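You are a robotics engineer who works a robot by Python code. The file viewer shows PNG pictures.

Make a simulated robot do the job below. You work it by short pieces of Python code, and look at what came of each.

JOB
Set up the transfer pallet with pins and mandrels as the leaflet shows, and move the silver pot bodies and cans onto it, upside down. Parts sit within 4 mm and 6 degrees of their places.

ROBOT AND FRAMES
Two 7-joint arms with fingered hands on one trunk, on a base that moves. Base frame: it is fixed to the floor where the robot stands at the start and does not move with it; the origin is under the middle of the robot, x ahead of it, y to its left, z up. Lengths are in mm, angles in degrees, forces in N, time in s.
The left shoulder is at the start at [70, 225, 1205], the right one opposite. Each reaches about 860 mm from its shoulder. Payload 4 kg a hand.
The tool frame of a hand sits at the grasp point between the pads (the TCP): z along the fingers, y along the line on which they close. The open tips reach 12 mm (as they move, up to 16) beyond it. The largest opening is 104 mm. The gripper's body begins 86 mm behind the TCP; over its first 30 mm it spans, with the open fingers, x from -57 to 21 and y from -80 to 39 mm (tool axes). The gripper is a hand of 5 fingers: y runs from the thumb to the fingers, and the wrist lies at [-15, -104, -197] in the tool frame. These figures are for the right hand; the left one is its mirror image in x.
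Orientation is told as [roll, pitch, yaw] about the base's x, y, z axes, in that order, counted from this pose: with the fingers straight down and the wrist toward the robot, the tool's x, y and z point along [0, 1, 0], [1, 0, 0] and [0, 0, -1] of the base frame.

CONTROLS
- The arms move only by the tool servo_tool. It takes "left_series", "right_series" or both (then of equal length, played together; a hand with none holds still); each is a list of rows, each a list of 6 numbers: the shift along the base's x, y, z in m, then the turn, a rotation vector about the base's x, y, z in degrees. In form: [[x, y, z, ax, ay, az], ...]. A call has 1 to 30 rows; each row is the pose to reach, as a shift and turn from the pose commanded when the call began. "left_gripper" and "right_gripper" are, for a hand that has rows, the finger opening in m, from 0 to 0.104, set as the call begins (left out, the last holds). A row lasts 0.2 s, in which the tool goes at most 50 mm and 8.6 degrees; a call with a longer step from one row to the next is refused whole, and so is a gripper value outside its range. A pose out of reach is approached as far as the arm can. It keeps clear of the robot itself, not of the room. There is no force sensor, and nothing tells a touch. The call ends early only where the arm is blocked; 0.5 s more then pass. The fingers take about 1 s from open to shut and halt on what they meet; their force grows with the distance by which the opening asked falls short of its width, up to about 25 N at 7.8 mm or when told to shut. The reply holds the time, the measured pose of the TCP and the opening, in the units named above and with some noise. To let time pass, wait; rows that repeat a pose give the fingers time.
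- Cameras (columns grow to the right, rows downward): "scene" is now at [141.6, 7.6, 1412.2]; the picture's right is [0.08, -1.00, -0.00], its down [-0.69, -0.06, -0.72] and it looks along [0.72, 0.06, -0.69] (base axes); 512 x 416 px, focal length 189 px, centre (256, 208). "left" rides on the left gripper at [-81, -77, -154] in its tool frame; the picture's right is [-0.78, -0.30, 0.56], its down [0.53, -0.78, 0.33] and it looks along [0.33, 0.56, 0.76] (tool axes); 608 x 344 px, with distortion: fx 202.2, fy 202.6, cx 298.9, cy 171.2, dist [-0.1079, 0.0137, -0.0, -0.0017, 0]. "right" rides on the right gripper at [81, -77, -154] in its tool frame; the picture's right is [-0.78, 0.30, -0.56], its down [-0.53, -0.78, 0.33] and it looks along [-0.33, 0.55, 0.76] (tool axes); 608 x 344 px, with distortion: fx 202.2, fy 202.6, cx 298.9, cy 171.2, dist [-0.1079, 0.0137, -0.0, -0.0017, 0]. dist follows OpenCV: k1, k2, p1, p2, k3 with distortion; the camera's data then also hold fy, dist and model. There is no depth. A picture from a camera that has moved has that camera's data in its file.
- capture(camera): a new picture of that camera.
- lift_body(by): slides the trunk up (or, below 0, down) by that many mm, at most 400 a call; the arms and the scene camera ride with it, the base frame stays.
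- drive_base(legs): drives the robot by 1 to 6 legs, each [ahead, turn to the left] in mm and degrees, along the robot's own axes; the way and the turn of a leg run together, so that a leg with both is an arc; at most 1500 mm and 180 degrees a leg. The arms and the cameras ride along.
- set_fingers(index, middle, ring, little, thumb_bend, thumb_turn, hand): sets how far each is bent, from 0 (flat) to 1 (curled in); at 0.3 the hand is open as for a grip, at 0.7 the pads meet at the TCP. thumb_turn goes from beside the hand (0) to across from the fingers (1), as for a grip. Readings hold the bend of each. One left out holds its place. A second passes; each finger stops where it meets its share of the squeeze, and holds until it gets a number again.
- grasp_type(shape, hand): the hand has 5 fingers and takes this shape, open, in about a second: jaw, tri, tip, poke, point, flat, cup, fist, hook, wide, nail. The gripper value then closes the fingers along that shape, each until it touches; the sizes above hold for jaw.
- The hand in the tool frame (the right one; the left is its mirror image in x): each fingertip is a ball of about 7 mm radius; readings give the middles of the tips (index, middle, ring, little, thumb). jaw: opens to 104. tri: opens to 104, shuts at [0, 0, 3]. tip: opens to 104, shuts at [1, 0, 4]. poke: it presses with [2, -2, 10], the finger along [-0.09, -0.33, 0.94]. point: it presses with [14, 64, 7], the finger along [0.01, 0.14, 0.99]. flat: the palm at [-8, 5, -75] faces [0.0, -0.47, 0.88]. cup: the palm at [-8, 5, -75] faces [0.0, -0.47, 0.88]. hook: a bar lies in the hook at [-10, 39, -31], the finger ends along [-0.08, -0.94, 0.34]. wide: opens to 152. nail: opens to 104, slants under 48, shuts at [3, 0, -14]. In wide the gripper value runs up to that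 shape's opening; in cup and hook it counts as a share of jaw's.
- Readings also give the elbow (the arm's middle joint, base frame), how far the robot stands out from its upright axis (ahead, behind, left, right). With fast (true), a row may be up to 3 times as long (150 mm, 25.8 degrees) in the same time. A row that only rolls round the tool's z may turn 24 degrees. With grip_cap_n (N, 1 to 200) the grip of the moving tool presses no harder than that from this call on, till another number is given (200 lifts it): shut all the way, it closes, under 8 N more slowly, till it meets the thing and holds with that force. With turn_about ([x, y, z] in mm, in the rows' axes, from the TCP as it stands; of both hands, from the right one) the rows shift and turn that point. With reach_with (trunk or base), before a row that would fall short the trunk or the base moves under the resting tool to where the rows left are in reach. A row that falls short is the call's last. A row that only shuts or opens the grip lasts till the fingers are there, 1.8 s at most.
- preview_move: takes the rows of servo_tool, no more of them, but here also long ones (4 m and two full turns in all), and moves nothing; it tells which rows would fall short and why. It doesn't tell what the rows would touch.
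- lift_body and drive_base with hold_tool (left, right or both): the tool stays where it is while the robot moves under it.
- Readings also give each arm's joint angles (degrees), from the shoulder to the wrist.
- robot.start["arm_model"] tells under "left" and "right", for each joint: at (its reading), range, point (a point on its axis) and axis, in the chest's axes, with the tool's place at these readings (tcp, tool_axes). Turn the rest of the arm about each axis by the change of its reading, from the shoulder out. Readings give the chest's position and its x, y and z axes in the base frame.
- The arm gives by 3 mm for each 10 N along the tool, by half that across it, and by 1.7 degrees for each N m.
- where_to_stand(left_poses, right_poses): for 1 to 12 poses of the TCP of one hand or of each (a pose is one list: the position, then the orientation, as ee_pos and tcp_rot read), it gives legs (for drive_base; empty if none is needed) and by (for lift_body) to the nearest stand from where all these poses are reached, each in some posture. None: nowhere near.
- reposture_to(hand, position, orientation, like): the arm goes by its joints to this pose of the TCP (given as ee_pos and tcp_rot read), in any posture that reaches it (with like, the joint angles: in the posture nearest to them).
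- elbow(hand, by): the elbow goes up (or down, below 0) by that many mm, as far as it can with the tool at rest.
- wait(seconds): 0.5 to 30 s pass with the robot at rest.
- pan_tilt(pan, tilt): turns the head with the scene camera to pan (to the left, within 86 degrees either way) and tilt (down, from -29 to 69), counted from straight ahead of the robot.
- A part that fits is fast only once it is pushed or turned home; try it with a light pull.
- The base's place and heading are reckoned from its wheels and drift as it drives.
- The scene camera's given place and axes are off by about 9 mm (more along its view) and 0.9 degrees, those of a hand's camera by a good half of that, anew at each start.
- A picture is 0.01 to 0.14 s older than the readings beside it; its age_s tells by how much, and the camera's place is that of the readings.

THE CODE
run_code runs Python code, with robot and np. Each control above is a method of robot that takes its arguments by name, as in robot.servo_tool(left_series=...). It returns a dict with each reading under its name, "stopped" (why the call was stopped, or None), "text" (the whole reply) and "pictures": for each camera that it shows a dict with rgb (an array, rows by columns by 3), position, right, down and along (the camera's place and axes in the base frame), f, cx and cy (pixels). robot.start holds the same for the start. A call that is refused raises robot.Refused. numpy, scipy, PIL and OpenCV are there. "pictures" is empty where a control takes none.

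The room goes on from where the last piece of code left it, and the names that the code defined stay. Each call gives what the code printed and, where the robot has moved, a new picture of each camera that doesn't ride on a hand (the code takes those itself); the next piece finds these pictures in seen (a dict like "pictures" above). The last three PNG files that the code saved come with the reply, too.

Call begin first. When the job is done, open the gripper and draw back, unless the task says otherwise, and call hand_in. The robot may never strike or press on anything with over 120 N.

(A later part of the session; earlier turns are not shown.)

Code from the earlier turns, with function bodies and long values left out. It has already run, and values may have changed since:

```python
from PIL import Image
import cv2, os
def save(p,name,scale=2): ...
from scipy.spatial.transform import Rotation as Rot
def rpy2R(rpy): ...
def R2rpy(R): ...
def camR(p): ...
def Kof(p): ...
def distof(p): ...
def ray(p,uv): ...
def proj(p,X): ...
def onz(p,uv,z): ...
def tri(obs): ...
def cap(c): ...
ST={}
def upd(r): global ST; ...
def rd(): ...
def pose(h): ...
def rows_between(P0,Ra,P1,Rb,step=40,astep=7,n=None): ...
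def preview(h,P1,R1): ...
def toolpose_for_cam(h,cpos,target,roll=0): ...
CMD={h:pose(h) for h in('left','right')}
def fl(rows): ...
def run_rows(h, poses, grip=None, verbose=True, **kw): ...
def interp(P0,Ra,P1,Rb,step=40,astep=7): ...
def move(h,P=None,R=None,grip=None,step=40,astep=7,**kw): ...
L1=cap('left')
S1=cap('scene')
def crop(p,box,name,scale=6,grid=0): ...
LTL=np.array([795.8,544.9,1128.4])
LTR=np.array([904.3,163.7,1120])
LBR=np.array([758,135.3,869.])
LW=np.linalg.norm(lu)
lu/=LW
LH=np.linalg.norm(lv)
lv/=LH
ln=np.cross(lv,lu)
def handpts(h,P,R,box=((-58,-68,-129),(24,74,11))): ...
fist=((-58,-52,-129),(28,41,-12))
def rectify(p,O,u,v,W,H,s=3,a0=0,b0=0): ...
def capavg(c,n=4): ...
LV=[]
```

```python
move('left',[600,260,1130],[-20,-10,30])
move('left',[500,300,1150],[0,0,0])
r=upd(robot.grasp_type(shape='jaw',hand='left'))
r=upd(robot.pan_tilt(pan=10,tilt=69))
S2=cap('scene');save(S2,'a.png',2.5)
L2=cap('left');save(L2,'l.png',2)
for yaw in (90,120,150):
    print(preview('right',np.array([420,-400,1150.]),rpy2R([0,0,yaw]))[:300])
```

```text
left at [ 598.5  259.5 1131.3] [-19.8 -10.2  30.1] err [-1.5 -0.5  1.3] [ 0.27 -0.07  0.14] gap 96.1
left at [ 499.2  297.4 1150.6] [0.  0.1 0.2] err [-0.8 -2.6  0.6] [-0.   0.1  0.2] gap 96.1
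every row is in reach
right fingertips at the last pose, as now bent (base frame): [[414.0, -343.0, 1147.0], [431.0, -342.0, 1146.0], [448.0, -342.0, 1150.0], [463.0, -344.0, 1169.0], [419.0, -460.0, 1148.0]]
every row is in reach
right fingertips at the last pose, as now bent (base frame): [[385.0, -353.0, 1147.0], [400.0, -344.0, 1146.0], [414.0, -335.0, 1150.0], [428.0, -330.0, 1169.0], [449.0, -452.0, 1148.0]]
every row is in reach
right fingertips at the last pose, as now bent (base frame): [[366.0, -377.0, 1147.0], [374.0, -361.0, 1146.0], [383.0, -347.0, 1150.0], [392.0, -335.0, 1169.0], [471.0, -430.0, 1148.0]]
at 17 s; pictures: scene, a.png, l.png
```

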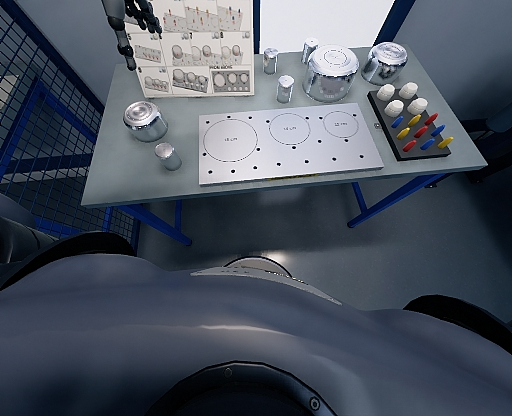

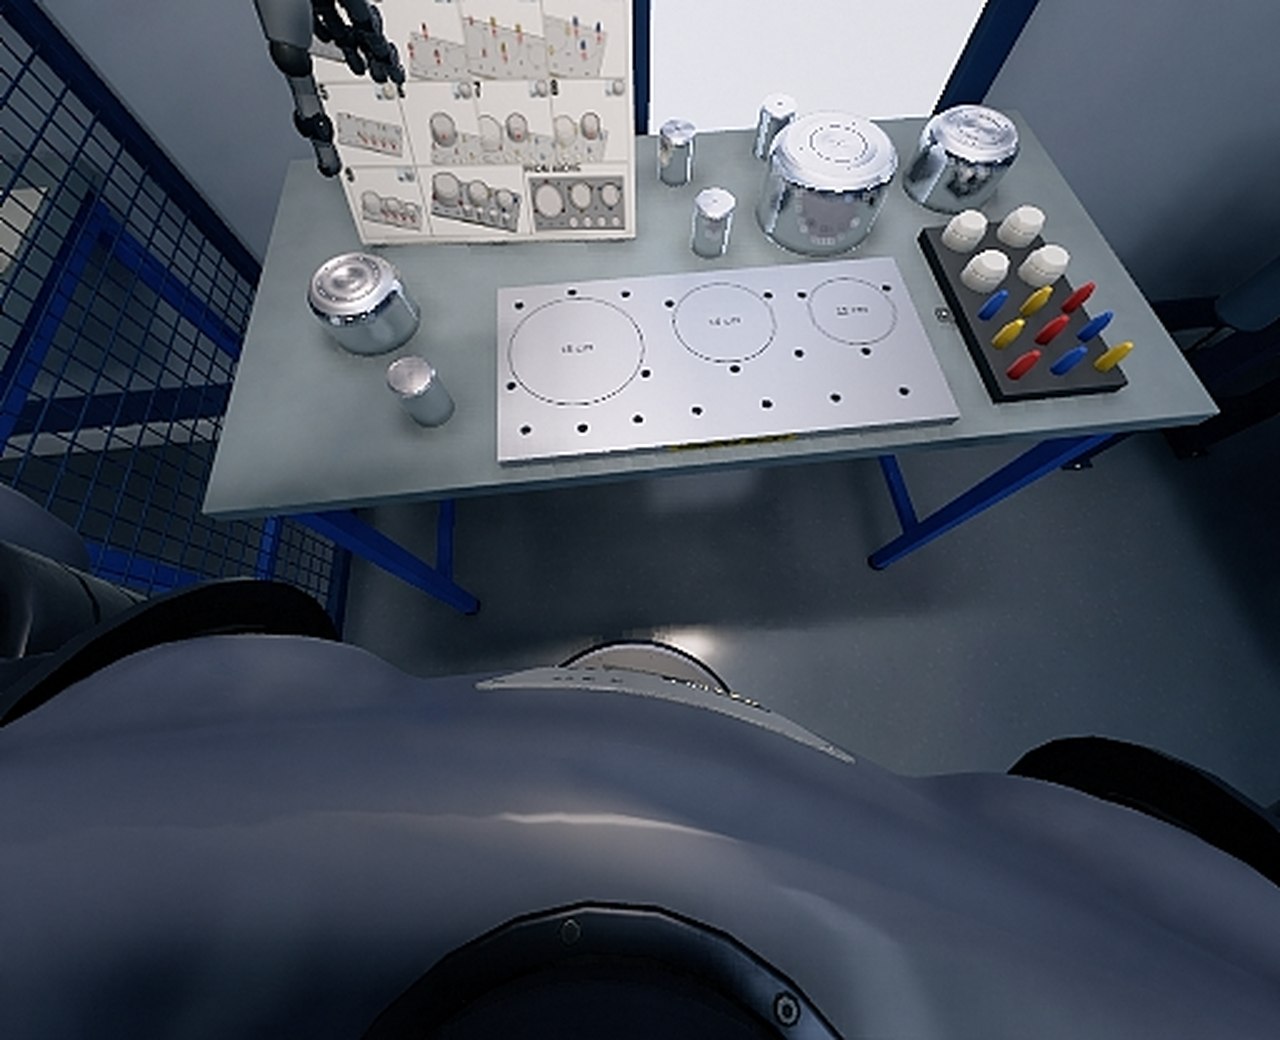

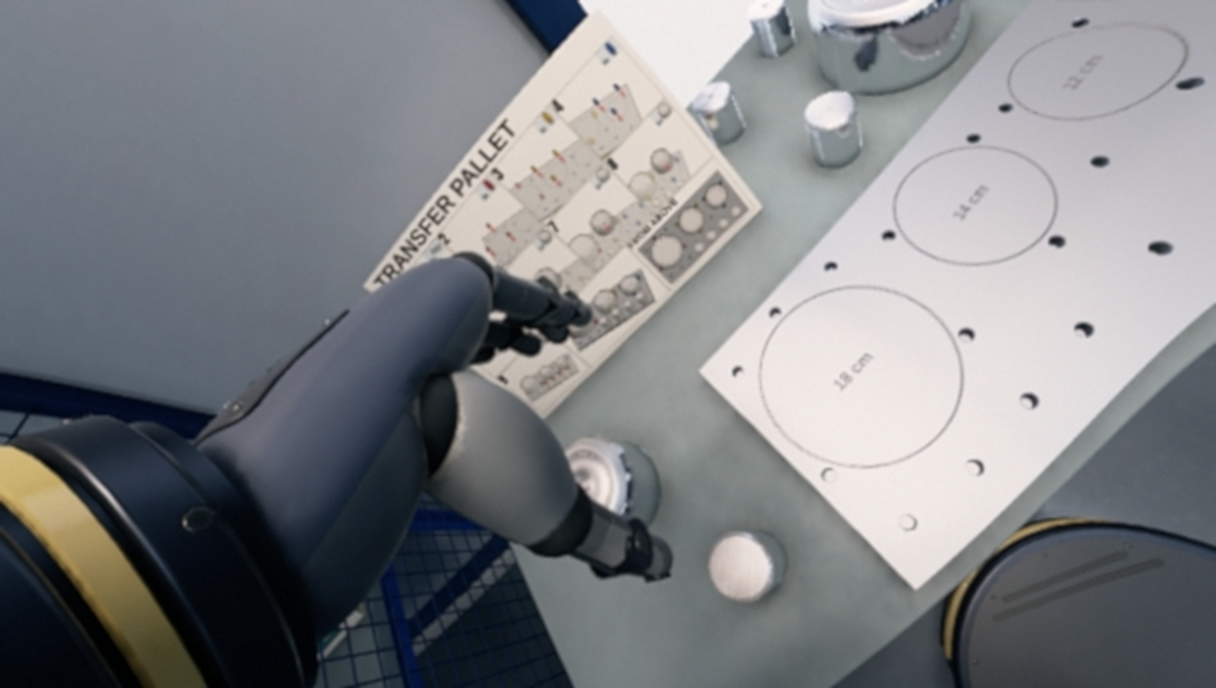

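```python
r=upd(robot.pan_tilt(pan=10,tilt=50))
CMD['right']=pose('right')
P,R=toolpose_for_cam('right',np.array([300,-450,1200.]),[150,0,800],0)
print(P,R2rpy(R),preview('right',P,R)[:300])
move('right',[420,-400,1150],[0,0,135])
p=cap('right');save(p,'r.png',2);print(ST['text'])
RB=p
```

```text
[ 261.28 -335.12 1053.52] [ 39.93 -13.81  90.82] every row is in reach
right fingertips at the last pose, as now bent (base frame): [[254.0, -280.0, 1069.0], [266.0, -276.0, 1058.0], [282.0, -274.0, 1051.0], [305.0, -277.0, 1055.0], [260.0, -393.0, 1038.0]]
right at [ 419.6 -399.2 1151.4] [  0.   -0.2 134.7] err [-0.4  0.8  1.4] [ 0.14  0.14 -0.3 ] gap 103.6
t: 25.2
left_ee_pos: [498.8, 297.3, 1150.4]
left_tcp_rot: [0.0, 0.1, 0.2]
left_finger_gap: 97.5
left_shape: jaw
left_bend: [0.3, 0.3, 0.3, 0.31, 0.35, 0.97]
left_fingertips: [[-6.3, 58.9, 2.7], [11.2, 58.7, 3.6], [28.4, 59.8, -0.4], [43.2, 57.2, -20.7], [0.7, -59.5, 0.4]]
left_joint angles: [81.0, 65.8, -51.3, 117.8, 72.7, -94.1, 45.4]
left_elbow: [220.5, 516.5, 1197.9]
right_ee_pos: [419.6, -399.2, 1151.4]
right_tcp_rot: [0.0, -0.2, 134.7]
right_finger_gap: 103.6
right_shape: jaw
right_bend: [0.3, 0.3, 0.3, 0.3, 0.3, 0.97]
right_fingertips: [[6.1, 58.2, 3.1], [-11.2, 59.0, 4.2], [-28.6, 58.4, -0.2], [-43.2, 57.2, -18.6], [0.3, -58.6, 2.2]]
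right_joint angles: [128.9, 63.9, -120.4, 80.1, 139.6, -115.2, -111.6]
right_elbow: [201.1, -515.2, 1299.9]
right joints allow a turn about the tool's z of: [270.0, -20.0]
trunk travel left (down, up): [-700.0, 240.0]
robot x, y, heading: [0.8, 5.0, -0.1]
stands out: [576.0, 270.0, 597.0, 583.0]
chest position: [0.8, 0.7, 1207.2]
chest axes: [[1.0, -0.0001, -0.0002], [0.0001, 1.0, -0.0003], [0.0002, 0.0003, 1.0]]
head pan, tilt: [10.0, 49.9]
at 25 s; pictures: scene, r.png
```

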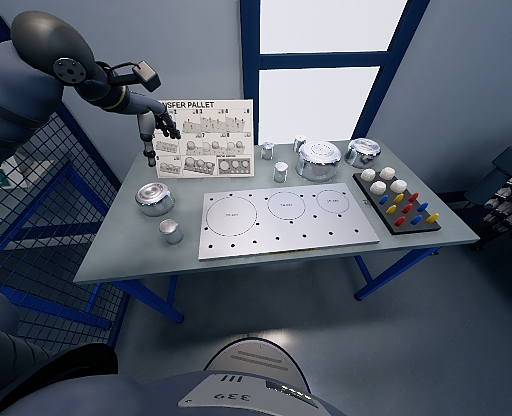

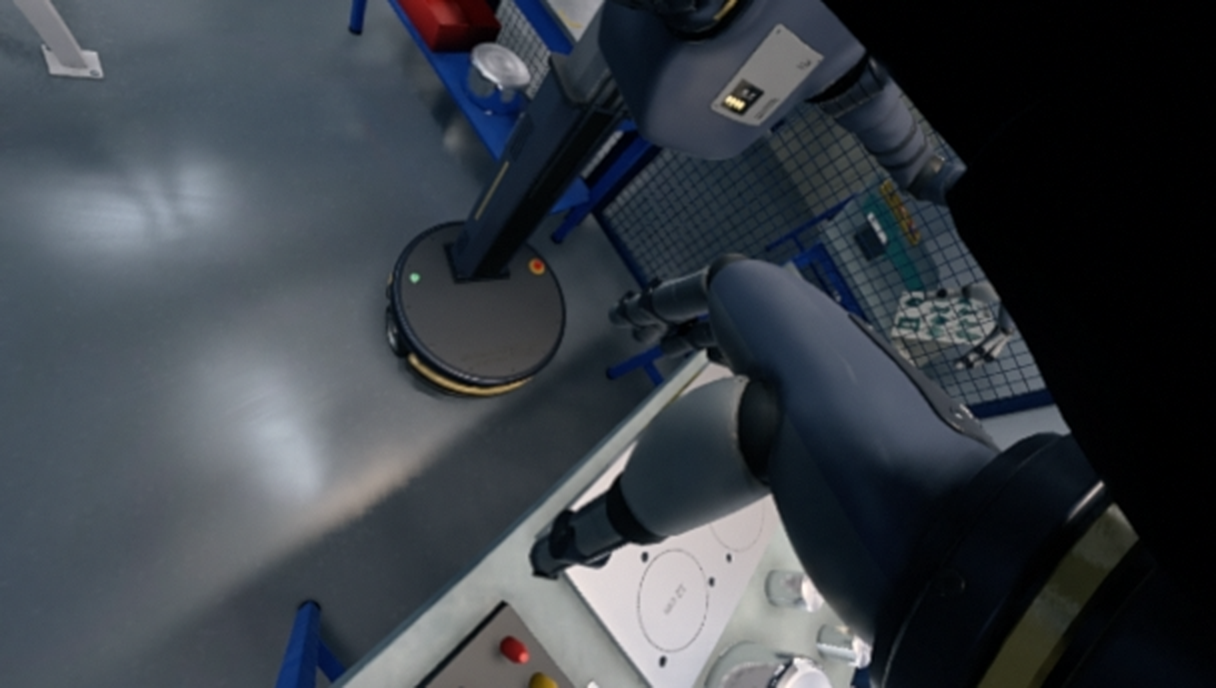

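```python
move('right',[420,-300,1170],[0,0,0])
ims=[]
for pan,tilt in[(80,40),(-45,40),(-85,40)]:
    r=upd(robot.pan_tilt(pan=pan,tilt=tilt))
    p=cap('scene');save(p,f'p{len(ims)}.png',2);ims.append(p)
r=upd(robot.pan_tilt(pan=0,tilt=50))
print(ST['text'])
```

```text
right at [ 420.  -300.3 1169.1] [ 0.2 -0.4 -0.4] err [ 0.  -0.3 -0.9] [ 0.2 -0.4 -0.4] gap 103.6
t: 41.5
left_ee_pos: [498.7, 296.9, 1150.9]
left_tcp_rot: [0.1, 0.0, 0.2]
left_finger_gap: 97.5
left_shape: jaw
left_bend: [0.3, 0.3, 0.3, 0.31, 0.35, 0.97]
left_fingertips: [[-6.3, 58.9, 2.7], [11.2, 58.7, 3.6], [28.4, 59.8, -0.4], [43.2, 57.2, -20.7], [0.7, -59.5, 0.4]]
left_joint angles: [81.3, 65.6, -51.2, 117.6, 72.8, -94.4, 45.3]
left_elbow: [221.9, 521.4, 1190.5]
right_ee_pos: [420.0, -300.7, 1168.7]
right_tcp_rot: [0.2, -0.3, -0.3]
right_finger_gap: 103.6
right_shape: jaw
right_bend: [0.3, 0.3, 0.3, 0.3, 0.3, 0.97]
right_fingertips: [[6.1, 58.2, 3.1], [-11.2, 59.0, 4.2], [-28.6, 58.4, -0.2], [-43.2, 57.2, -18.6], [0.3, -58.6, 2.2]]
right_joint angles: [148.9, 77.5, -117.7, 130.1, 89.3, -82.0, 51.8]
right_elbow: [126.4, -544.0, 1274.7]
trunk travel left (down, up): [-700.0, 240.0]
robot x, y, heading: [0.8, 5.0, -0.1]
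stands out: [576.0, 270.0, 596.0, 615.0]
chest position: [0.2, -0.0, 1203.9]
chest axes: [[1.0, 0.0, -0.0001], [0.0, 1.0, 0.0], [0.0001, 0.0, 1.0]]
head pan, tilt: [-0.1, 50.0]
at 42 s; pictures: scene, p0.png, p1.png, p2.png
```

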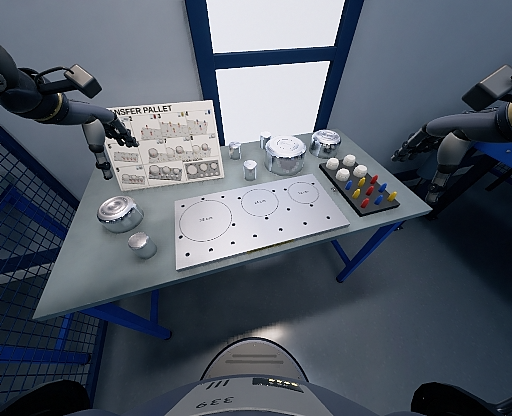

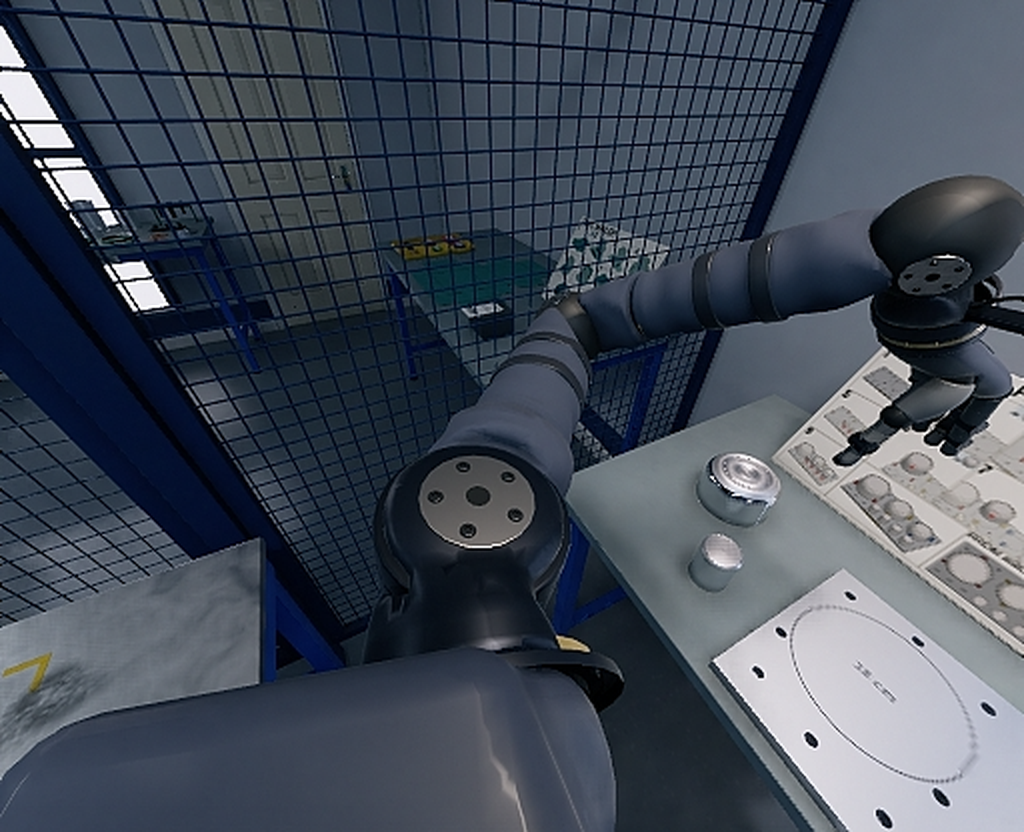

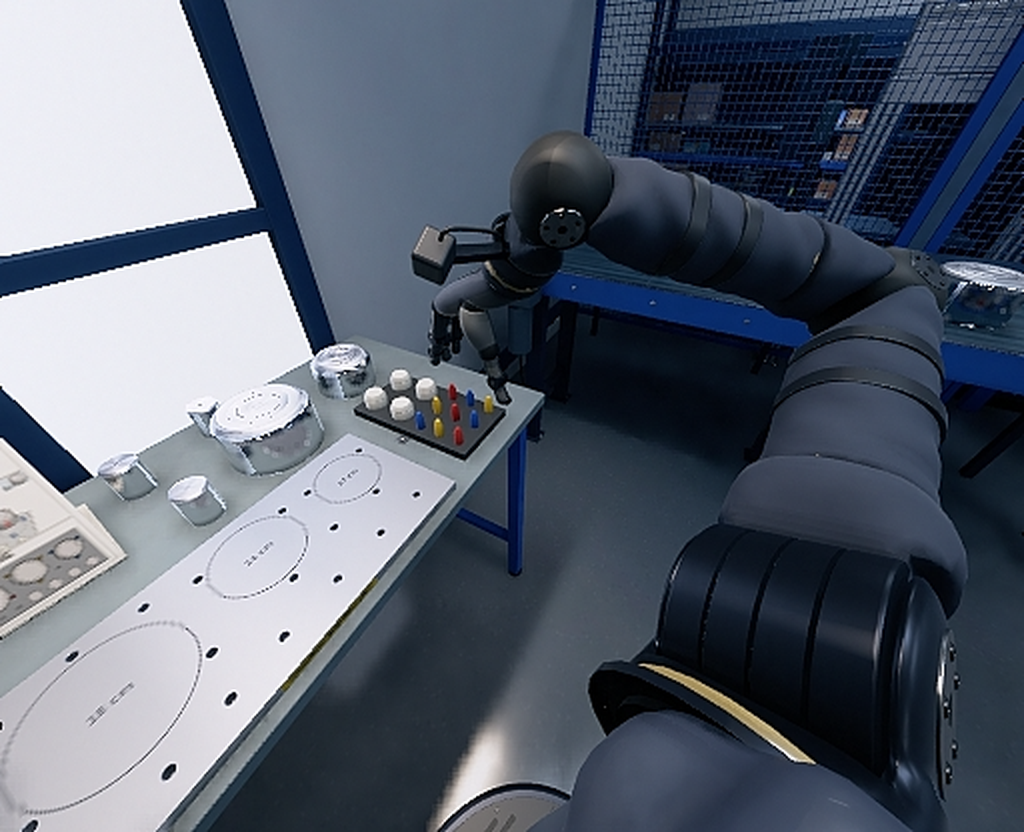

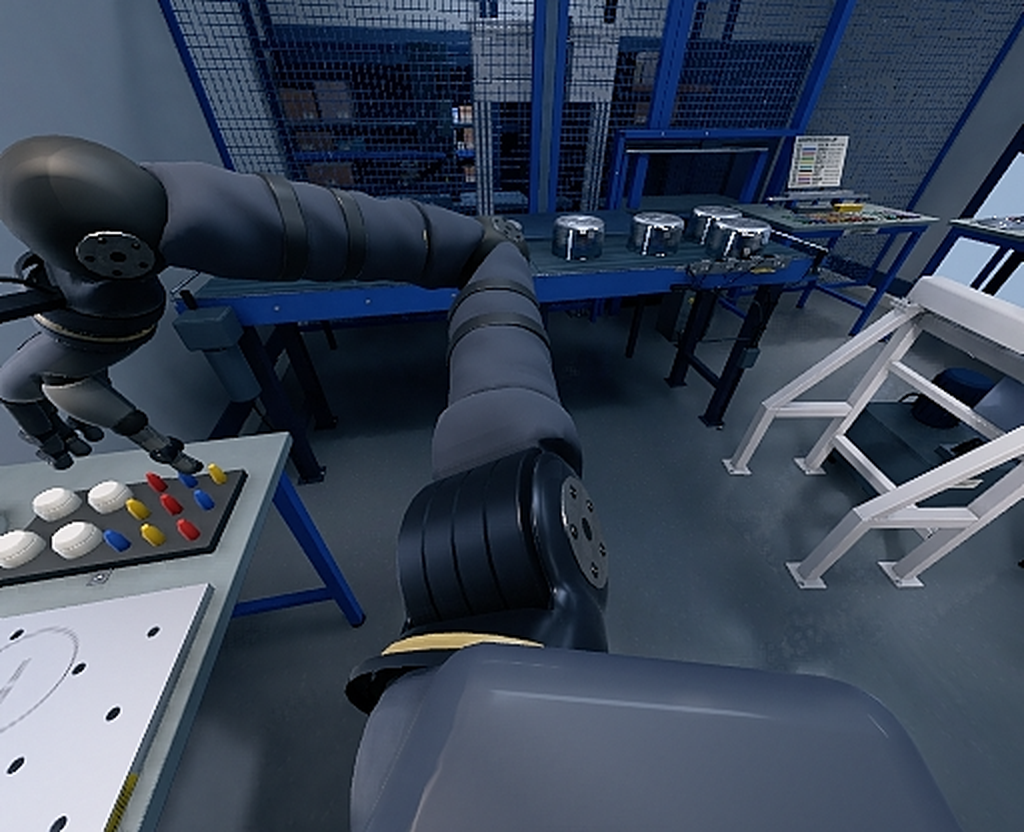

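```python
r=upd(robot.drive_base(legs=[[0,-49.5],[190,0],[0,65.6]]))
print(r['text'])
CMD={h:pose(h) for h in('left','right')}
S3=cap('scene');save(S3,'a.png',2.5)
```

```text
t: 50.3
left_ee_pos: [525.0, 277.8, 1151.3]
left_tcp_rot: [-0.1, 0.2, 15.9]
left_finger_gap: 97.5
left_shape: jaw
left_bend: [0.3, 0.3, 0.3, 0.31, 0.35, 0.97]
left_fingertips: [[-6.3, 58.9, 2.7], [11.2, 58.7, 3.6], [28.4, 59.8, -0.4], [43.2, 57.2, -20.7], [0.7, -59.5, 0.4]]
left_joint angles: [81.3, 65.5, -51.1, 117.5, 72.8, -94.5, 45.3]
left_elbow: [199.2, 415.9, 1192.2]
right_ee_pos: [610.8, -321.0, 1169.3]
right_tcp_rot: [0.2, -0.1, 15.7]
right_finger_gap: 103.9
right_shape: jaw
right_bend: [0.3, 0.3, 0.3, 0.3, 0.3, 0.97]
right_fingertips: [[6.1, 58.2, 3.1], [-11.2, 59.0, 4.2], [-28.6, 58.4, -0.2], [-43.2, 57.2, -18.6], [0.3, -58.6, 2.2]]
right_joint angles: [148.8, 77.6, -117.4, 130.2, 89.3, -82.2, 51.7]
right_elbow: [391.9, -632.8, 1273.5]
trunk travel left (down, up): [-699.0, 241.0]
robot x, y, heading: [124.7, -147.8, 16.3]
stands out: [576.0, 270.0, 596.0, 616.0]
chest position: [125.7, -145.5, 1203.8]
chest axes: [[0.9621, 0.2728, -0.0002], [-0.2728, 0.9621, 0.0005], [0.0003, -0.0004, 1.0]]
head pan, tilt: [-0.1, 50.0]
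at 51 s; pictures: scene, a.png
```

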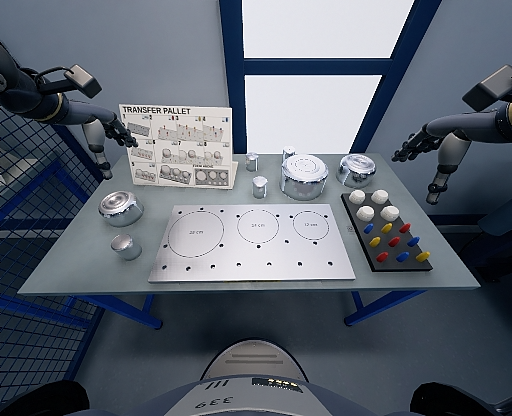

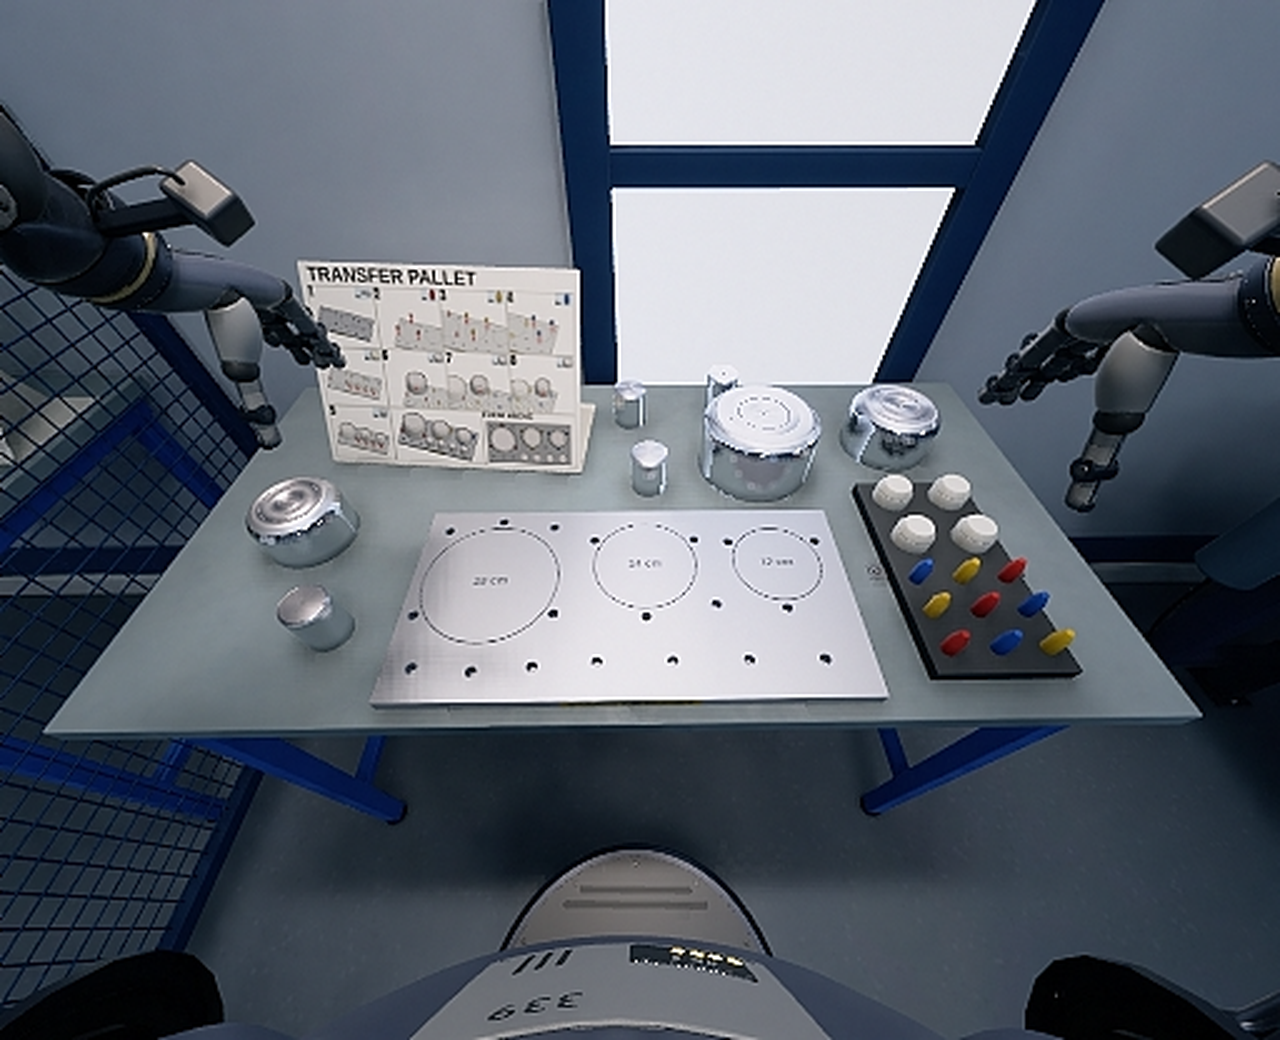

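```python
WF={'R':Rot.from_euler('z',15.8,degrees=True).as_matrix(),'t':np.array([125.7,-145.5,0.])}
def b2w(P): return WF['R'].T@(np.array(P,float)-WF['t'])
def w2b(P): return WF['R']@np.array(P,float)+WF['t']
def pose(h):
    return b2w(ST[h+'_ee_pos']),WF['R'].T@rpy2R(ST[h+'_tcp_rot'])
def cap(c):
    r=robot.capture(camera=c); p=dict(r['pictures'][c])
    p['position']=b2w(p['position'])
    for k in('right','down','along'): p[k]=WF['R'].T@np.array(p[k])
    p['cam']=c
    p['pos0']=p['position'].copy(); p['R0']=camR(p)
    if c!='scene': p['tool']=pose(c); p['joints']=ST[c+'_joint angles']
    if c in CAL: applycal(p)
    return p
CAL={}
def applycal(p):
    c=CAL[p['cam']]
    R=p['R0']@Rot.from_rotvec(c[3:6],degrees=True).as_matrix()
    p['position']=p['pos0']+p['R0']@c[:3]
    p['right'],p['down'],p['along']=R.T
def mkrows(h,ch):
    P0,Ra=CMD[h]
    return fl([list(WF['R']@(np.array(P)-P0)/1000)+list(WF['R']@Rot.from_matrix(R@Ra.T).as_rotvec(degrees=True)) for P,R in ch])
def run_rows(h,poses,grip=None,verbose=True,**kw):
    r=None
    for i in range(0,len(poses),30):
        ch=poses[i:i+30]
        a={h+'_series':mkrows(h,ch)}
        if grip is not None: a[h+'_gripper']=float(grip)/1000
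        a.update(kw)
        r=upd(robot.servo_tool(**a))
        CMD[h]=(np.array(ch[-1][0],float),ch[-1][1])
        P,R=pose(h); e=P-CMD[h][0]; ea=Rot.from_matrix(R@CMD[h][1].T).as_rotvec(degrees=True)
        if r['stopped'] or np.linalg.norm(e)>10:
            print('STOP/ERR',r['stopped'],e,ea); print(r['text']); CMD[h]=pose(h); raise RuntimeError('move fell short')
    if verbose: print(h,'at',P,R2rpy(R),'err',e,ea,'gap',r[h+'_finger_gap'])
    return r
def preview(h,P1,R1):
    R1=np.array(R1,float)
    if R1.ndim==1:R1=rpy2R(R1)
    P,R=CMD[h]
    ps=interp(P,R,P1,R1,48,8.4)
    if len(ps)>30: ps=ps[1::2]+ps[-1:]
    r=robot.preview_move(**{h+'_series':mkrows(h,ps)})
    return '\n'.join(l for l in r['text'].split('\n') if 'fingertips' not in l)
def sync():
    rd()
    for h in('left','right'): CMD[h]=pose(h)
sync()
print(CMD)
S3=cap('scene')
hs=[(450,531),(504,522),(554,527),(413,615),(553,614),(595,540),(693,539),(646,617),(728,541),(814,541),(788,607),(716,603),(411,667),(471,672),(532,666),(597,660),(673,660),(750,659),(826,659)]
HN=['x1','r1','x2','r2','r3','y1','y2','y3','b1','b2','b3','x3','f1','f2','f3','m1','m2','m3','m4']
H0=onz(S3,np.array(hs)/2.5,866)
for n,x in zip(HN,H0):print(n,x)
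views=[([450,-230,1080],[0,0,0]),([420,-100,1050],[0,0,30]),([420,50,1050],[0,0,60])]
for P,R in views: print(preview('right',np.array(P,float),R))
```

```text
{'left': (array([ 499.59,  298.65, 1151.3 ]), array([[-0.,  1., -0.],
       [ 1., -0., -0.],
       [-0., -0., -1.]])), 'right': (array([ 418.6 , -300.84, 1169.4 ]), array([[ 0.,  1.,  0.],
       [ 1., -0.,  0.],
       [ 0.,  0., -1.]]))}
x1 [564.04 274.32 866.  ]
r1 [580.86 199.21 866.  ]
x2 [571.25 124.55 866.  ]
r2 [428.13 286.25 866.  ]
r3 [429.23 109.49 866.  ]
y1 [547.24  63.34 866.  ]
y2 [548.79 -76.54 866.  ]
y3 [424.8   -8.18 866.  ]
b1 [ 545.11 -126.1   866.  ]
b2 [ 544.9  -248.52  866.  ]
b3 [ 438.73 -189.98  866.  ]
x3 [444.72 -98.48 866.  ]
f1 [360.04 267.74 866.  ]
f2 [353.89 196.08 866.  ]
f3 [361.01 126.18 866.  ]
m1 [368.24  50.35 866.  ]
m2 [368.08 -39.56 866.  ]
m3 [ 369.16 -130.84  866.  ]
m4 [ 369.   -220.88  866.  ]
every row is in reach
every row is in reach
every row is in reach
at 54 s; pictures: scene
```

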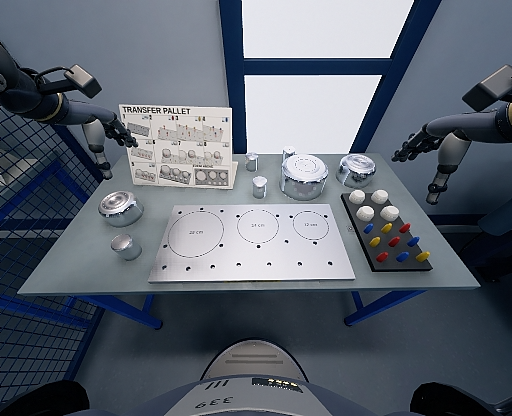

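```python
move('left',[430,380,1170],[0,0,0])
RV=[]
def view(h,P,R,lst,n=3):
    move(h,np.array(P,float),R); rd(); p=capavg(h,n); lst.append(p); return p
for i,(P,R) in enumerate([([450,-230,1000],[0,0,0]),([450,-100,980],[0,0,30]),([450,50,980],[0,0,50])]):
    p=view('right',P,R,RV); save(p,f'v{i}.png',2); print(ST['right_joint angles'],b2w(ST['right_elbow']),ST['chest position'])
```

```text
left at [ 429.25  379.88 1166.6 ] [ 0.1 -0.1  0.1] err [-0.75 -0.12 -3.4 ] [ 0.1 -0.1  0.1] gap 97.5
right at [ 450.74 -229.5  1000.8 ] [ 0.1  0.  -0.1] err [0.74 0.5  0.8 ] [ 0.1 -0.  -0.1] gap 103.9
[117.3, 64.8, -122.5, 136.1, 55.0, -66.2, 80.3] [ 210.96 -515.31 1268.3 ] [125.7, -145.5, 1205.6]
right at [451.08 -99.38 981.  ] [ 0.1 -0.1 30. ] err [1.08 0.62 1.  ] [ 0.14 -0.04  0.  ] gap 103.9
[110.1, 45.8, -118.5, 130.2, 55.3, -51.1, 69.2] [ 301.91 -447.31 1277.4 ] [125.3, -145.3, 1205.1]
right at [451.29  50.84 980.5 ] [-0.2 -0.3 50.1] err [1.29 0.84 0.5 ] [ 0.1  -0.35  0.1 ] gap 103.9
[107.0, 21.5, -112.9, 115.6, 63.7, -43.5, 59.3] [ 372.3  -328.58 1287.8 ] [125.3, -145.1, 1204.2]
at 67 s; pictures: scene, v0.png, v1.png, v2.png
```

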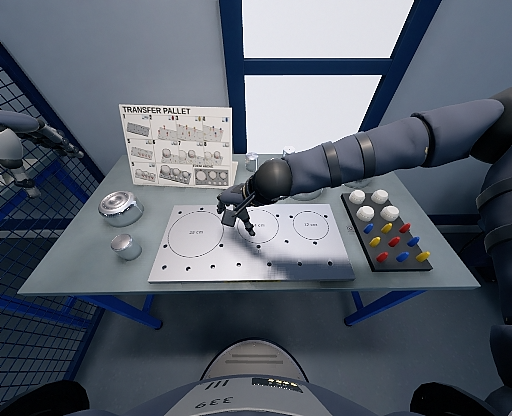

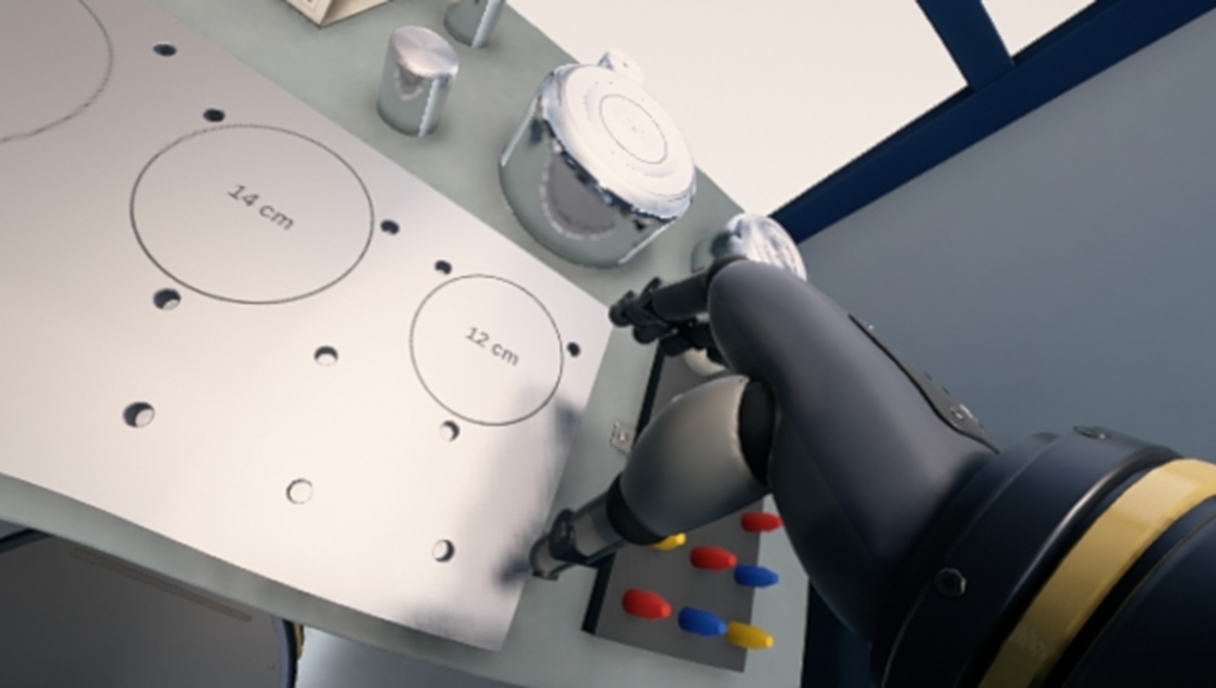

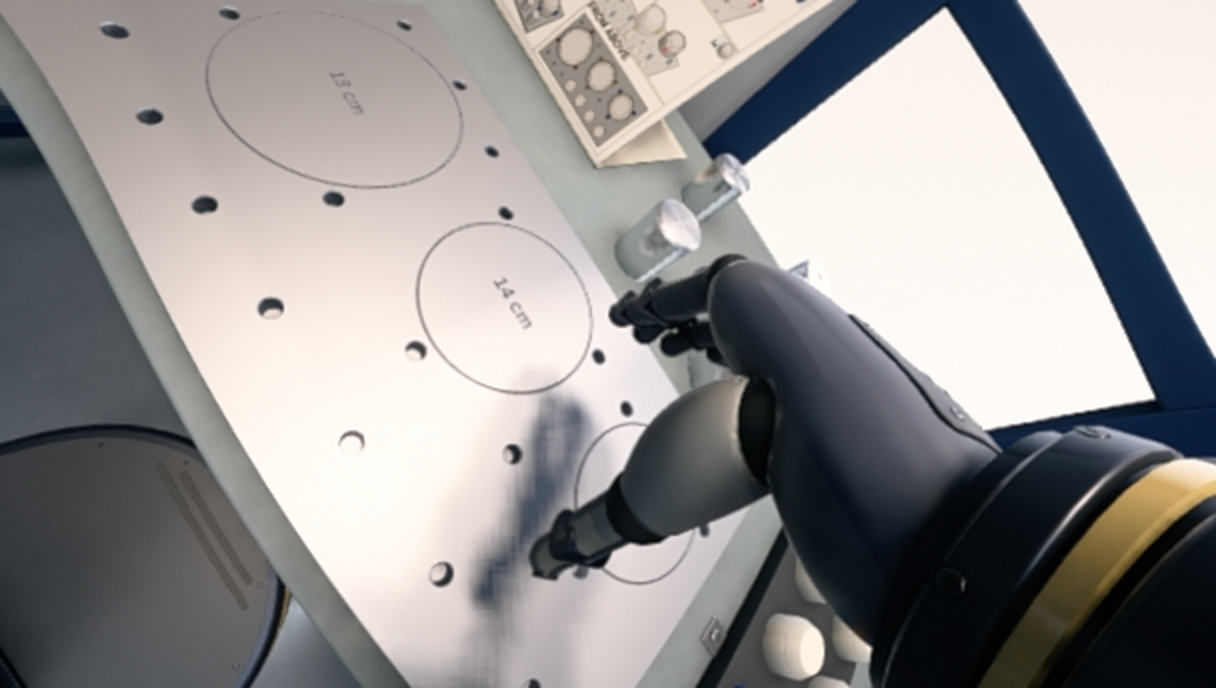

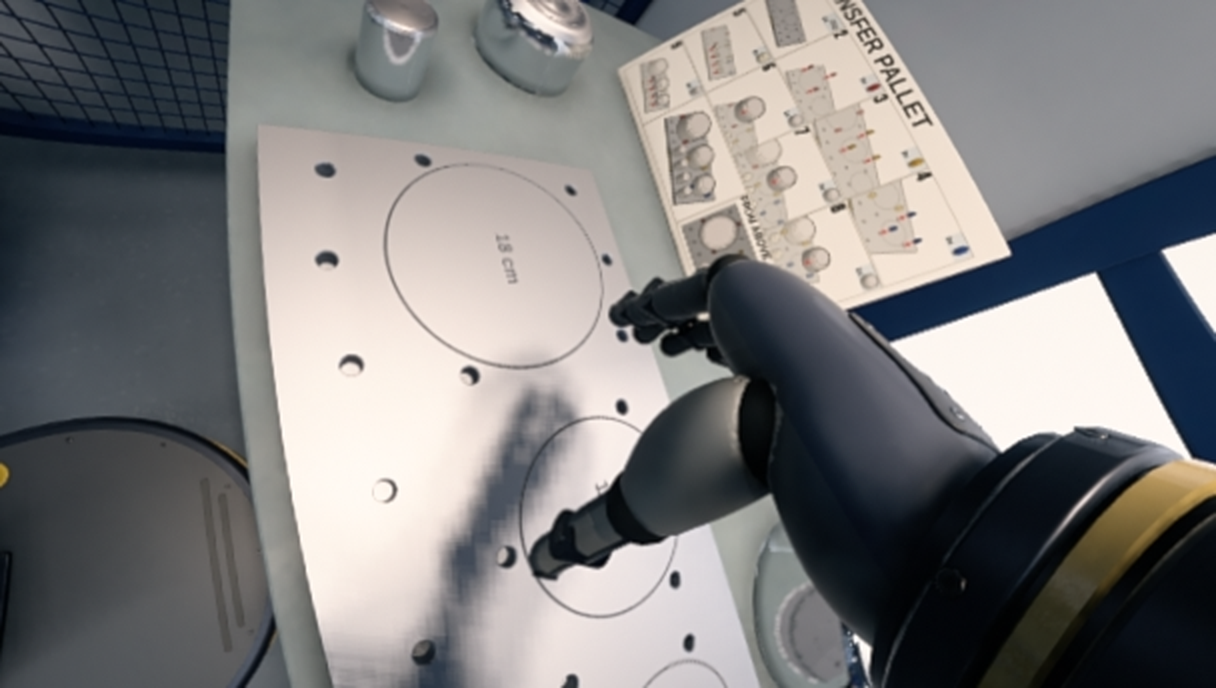

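```python
vs=[([470,140,950],[0,0,50]),([500,80,960],[10,20,80]),([520,-50,960],[0,25,60]),([440,-60,940],[-25,0,20]),([470,-160,940],[0,0,90]),([470,-200,950],[20,10,30]),([420,-180,1000],[0,-25,10]),([470,-220,1060],[-15,20,0]),([480,-330,1020],[0,0,-30])]
for i,(P,R) in enumerate(vs):
    t=preview('right',np.array(P,float),R)
    if 'every row' not in t: print(i,t); continue
    p=view('right',P,R,RV)
def mosaic(ims,name,cols=3,scale=1):
    ims=[np.asarray(i['rgb'] if isinstance(i,dict) else i).astype(np.uint8) for i in ims]
    h=max(i.shape[0] for i in ims);w=max(i.shape[1] for i in ims)
    rows=(len(ims)+cols-1)//cols
    M=np.zeros((rows*h,cols*w,3),np.uint8)
    for k,i in enumerate(ims): M[k//cols*h:k//cols*h+i.shape[0],k%cols*w:k%cols*w+i.shape[1]]=i
    if scale!=1: M=cv2.resize(M,None,fx=scale,fy=scale,interpolation=cv2.INTER_CUBIC)
    Image.fromarray(M).save(name)
mosaic(RV[3:],'a.png',3)
```

```text
right at [468.68 142.78 949.3 ] [-0.1 -0.3 50. ] err [-1.32  2.78 -0.7 ] [ 0.17 -0.27 -0.  ] gap 103.9
right at [498.86  80.1  960.  ] [10.2 19.7 80.3] err [-1.14  0.1  -0.  ] [0.33 0.13 0.23] gap 103.9
right at [519.64 -49.56 960.9 ] [-0.1 24.9 60.2] err [-0.36  0.44  0.9 ] [ 0.04 -0.13  0.24] gap 103.9
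right at [441.37 -60.98 940.5 ] [-25.1  -0.2  20.1] err [ 1.37 -0.98  0.5 ] [-0.03 -0.22  0.1 ] gap 103.9
right at [ 471.26 -159.54  940.4 ] [-0.   0.1 90.1] err [1.26 0.46 0.4 ] [-0.1 -0.   0.1] gap 103.9
right at [ 470.46 -201.3   951.5 ] [19.9  9.7 29.7] err [ 0.46 -1.3   1.5 ] [ 0.06 -0.31 -0.28] gap 103.9
6 right hand would fall short: row 5, 6 (row 5: joint 4 at its end (1 is at the shoulder); short by 9.0 mm and 6.0 degrees; the last pose is in reach with the trunk moved by 100.0 mm; with reach_with the robot looks for a place from which the rows are in reach)
right at [ 469.47 -220.98 1059.1 ] [-15.   19.5   0.1] err [-0.53 -0.98 -0.9 ] [ 0.  -0.5  0.1] gap 103.9
right at [ 478.77 -329.51 1020.2 ] [  0.   -0.2 -30.2] err [-1.23  0.49  0.2 ] [-0.1  -0.17 -0.2 ] gap 103.9
at 98 s; pictures: scene, a.png
```

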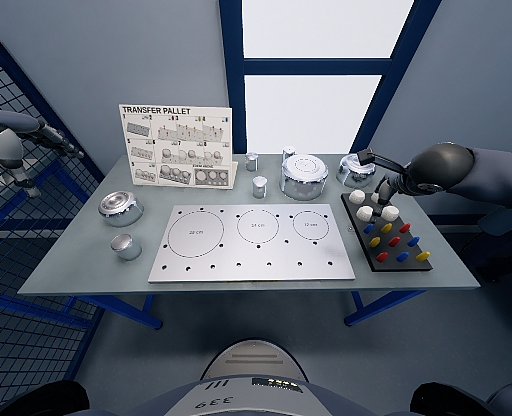

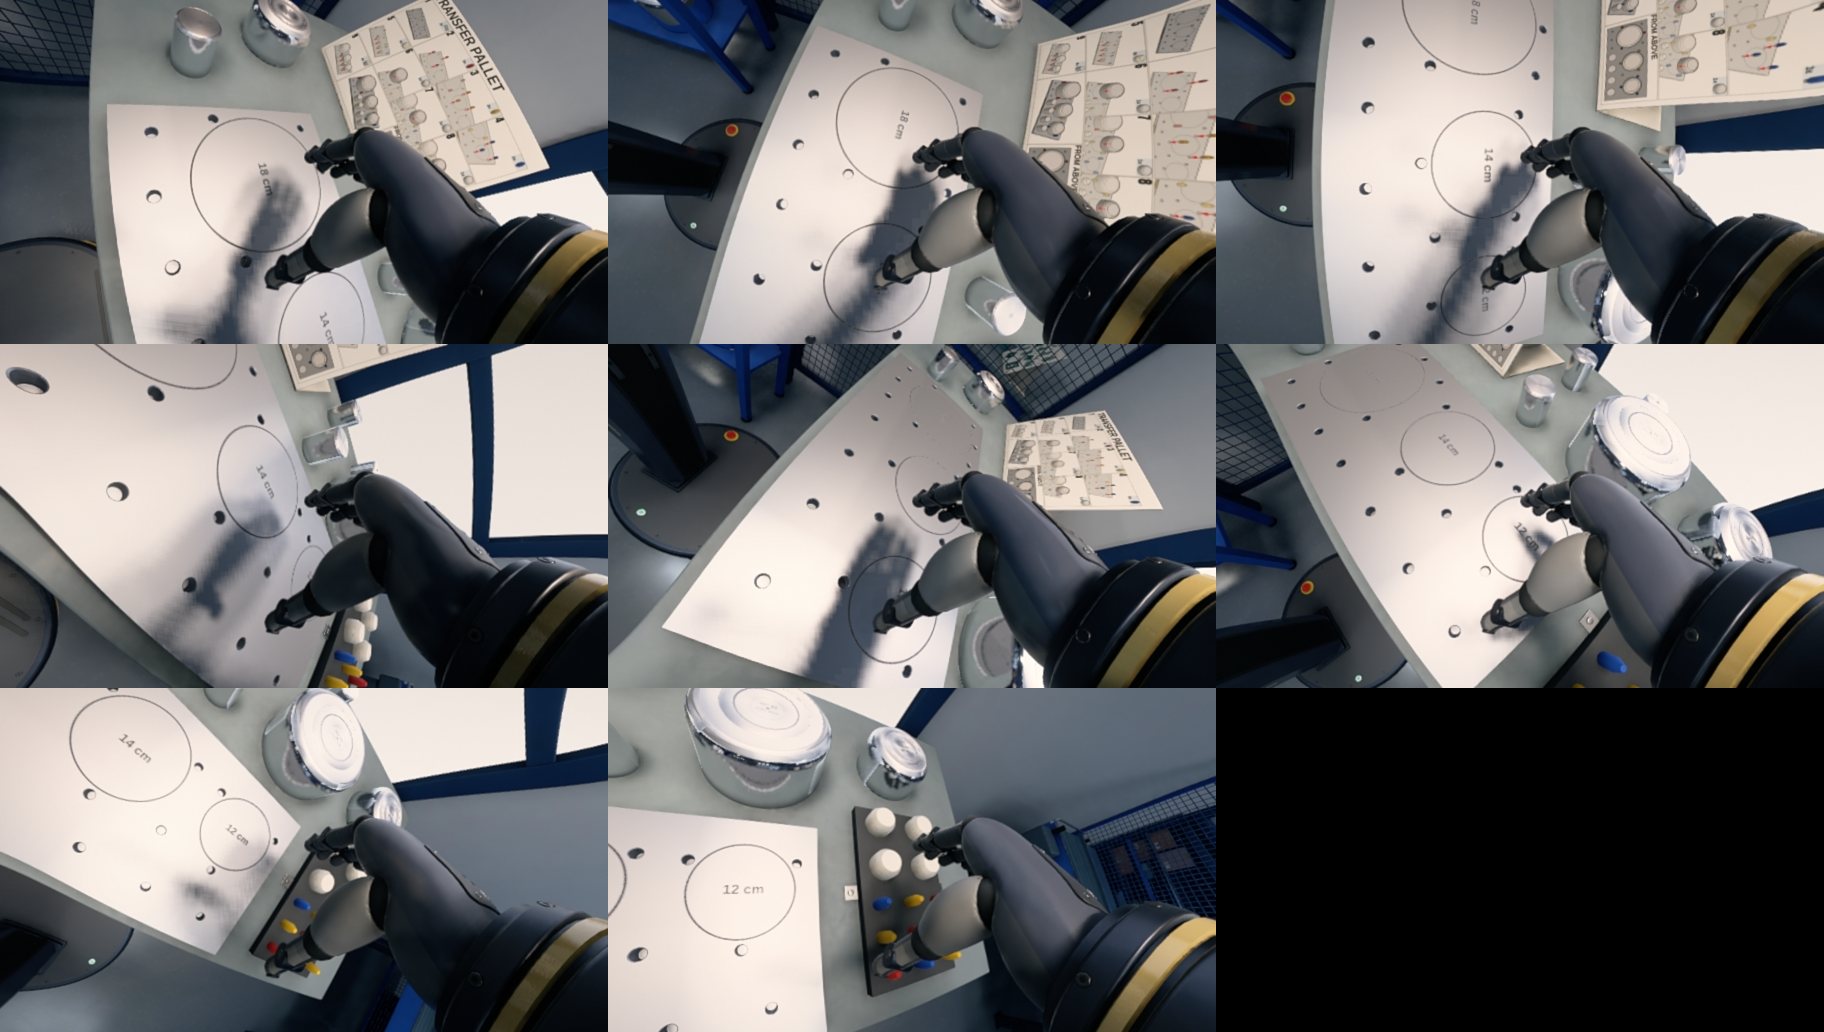

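```python
from scipy.optimize import least_squares, minimize
from scipy.ndimage import map_coordinates, gaussian_filter
handpoly=np.array([(606,310),(625,280),(700,255),(740,250),(860,300),(1000,430),(1100,420),(1216,455),(1216,688),(865,688),(800,580),(765,515),(700,540),(640,555),(600,580),(540,590),(522,560),(545,510),(600,480),(625,420),(690,375),(650,355),(606,335)])/2
def handmask(cam):
    m=np.zeros((344,608),np.uint8); pl=handpoly.copy()
    if cam=='left': pl[:,0]=597.8+2-pl[:,0]; pl[pl[:,0]<3,0]=0
    cv2.fillPoly(m,[pl.astype(np.int32)],1); return cv2.dilate(m,np.ones((9,9),np.uint8))
HM={c:handmask(c) for c in('left','right')}
def visible(p,X,marg=8):
    Xc=(np.array(X)-p['position'])@camR(p)
    if Xc[2]<30 or np.hypot(Xc[0],Xc[1])/Xc[2]>2.2: return False
    uv=proj(p,X);h,w=p['rgb'].shape[:2]
    if not(marg<uv[0]<w-marg and marg<uv[1]<h-marg):return False
    if p['cam'] in HM and HM[p['cam']][int(uv[1]),int(uv[0])]:return False
    return True
ex=np.array([0,-1,0.]);ey=np.array([-1,0,0.])
def patch(p,C,half=25,s=4):
    return rectify(p,np.array(C,float),ex,ey,2*half,2*half,s,-half,-half)
def gray(p):
    if 'g' not in p: p['g']=np.asarray(p['rgb']).astype(float).mean(2)
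    return p['g']
def samp(p,X):
    uv=proj(p,X.reshape(-1,3)); return map_coordinates(gray(p),[uv[:,1],uv[:,0]],order=1,mode='nearest').reshape(X.shape[:-1])
TH=np.linspace(0,2*np.pi,48,endpoint=False);UC=np.c_[np.cos(TH),np.sin(TH),0*TH]
def findhole(p,C,r=6.5,rng=12,dr=1.3):
    C=np.array(C,float)
    def sc(D):
        c=C+np.c_[D,np.zeros(len(D))]
        o=samp(p,c[:,None]+UC*(r+dr));i=samp(p,c[:,None]+UC*(r-dr))
        d=(o-i)/(np.median(o,axis=1)[:,None]+20)
        return (np.sign(d)*np.abs(d)**0.7).mean(1)
    g=np.arange(-rng,rng+.1,1.);D=np.array(np.meshgrid(g,g)).reshape(2,-1).T
    d=D[np.argmax(sc(D))]
    g=np.arange(-1,1.01,.1);D=d+np.array(np.meshgrid(g,g)).reshape(2,-1).T
    s=sc(D);d=D[np.argmax(s)]
    return C+np.r_[d,0],s.max()
def showholes(p,dets,r=6.5,half=14,s=4):
    out=[]
    for C in dets:
        im=patch(p,C,half,s).copy()
        for t in TH[::4]: cv2.circle(im,(int(round(half*s+r*s*np.cos(t))),int(round(half*s+r*s*np.sin(t)))),1,(0,255,0),-1)
        out.append(im)
    return out
OBS=[];pats=[]
for k,p in enumerate(RV):
    for j,X in enumerate(H0):
        if visible(p,X,12) and np.linalg.norm(X-p['position'])<400:
            C,s=findhole(p,X,rng=16)
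            if visible(p,C) and s>0.15:
                OBS.append((k,j,proj(p,C),s)); pats+=showholes(p,[C])
print(len(OBS)); mosaic(pats,'a.png',14)
```

```text
106
at 98 s; pictures: a.png
```

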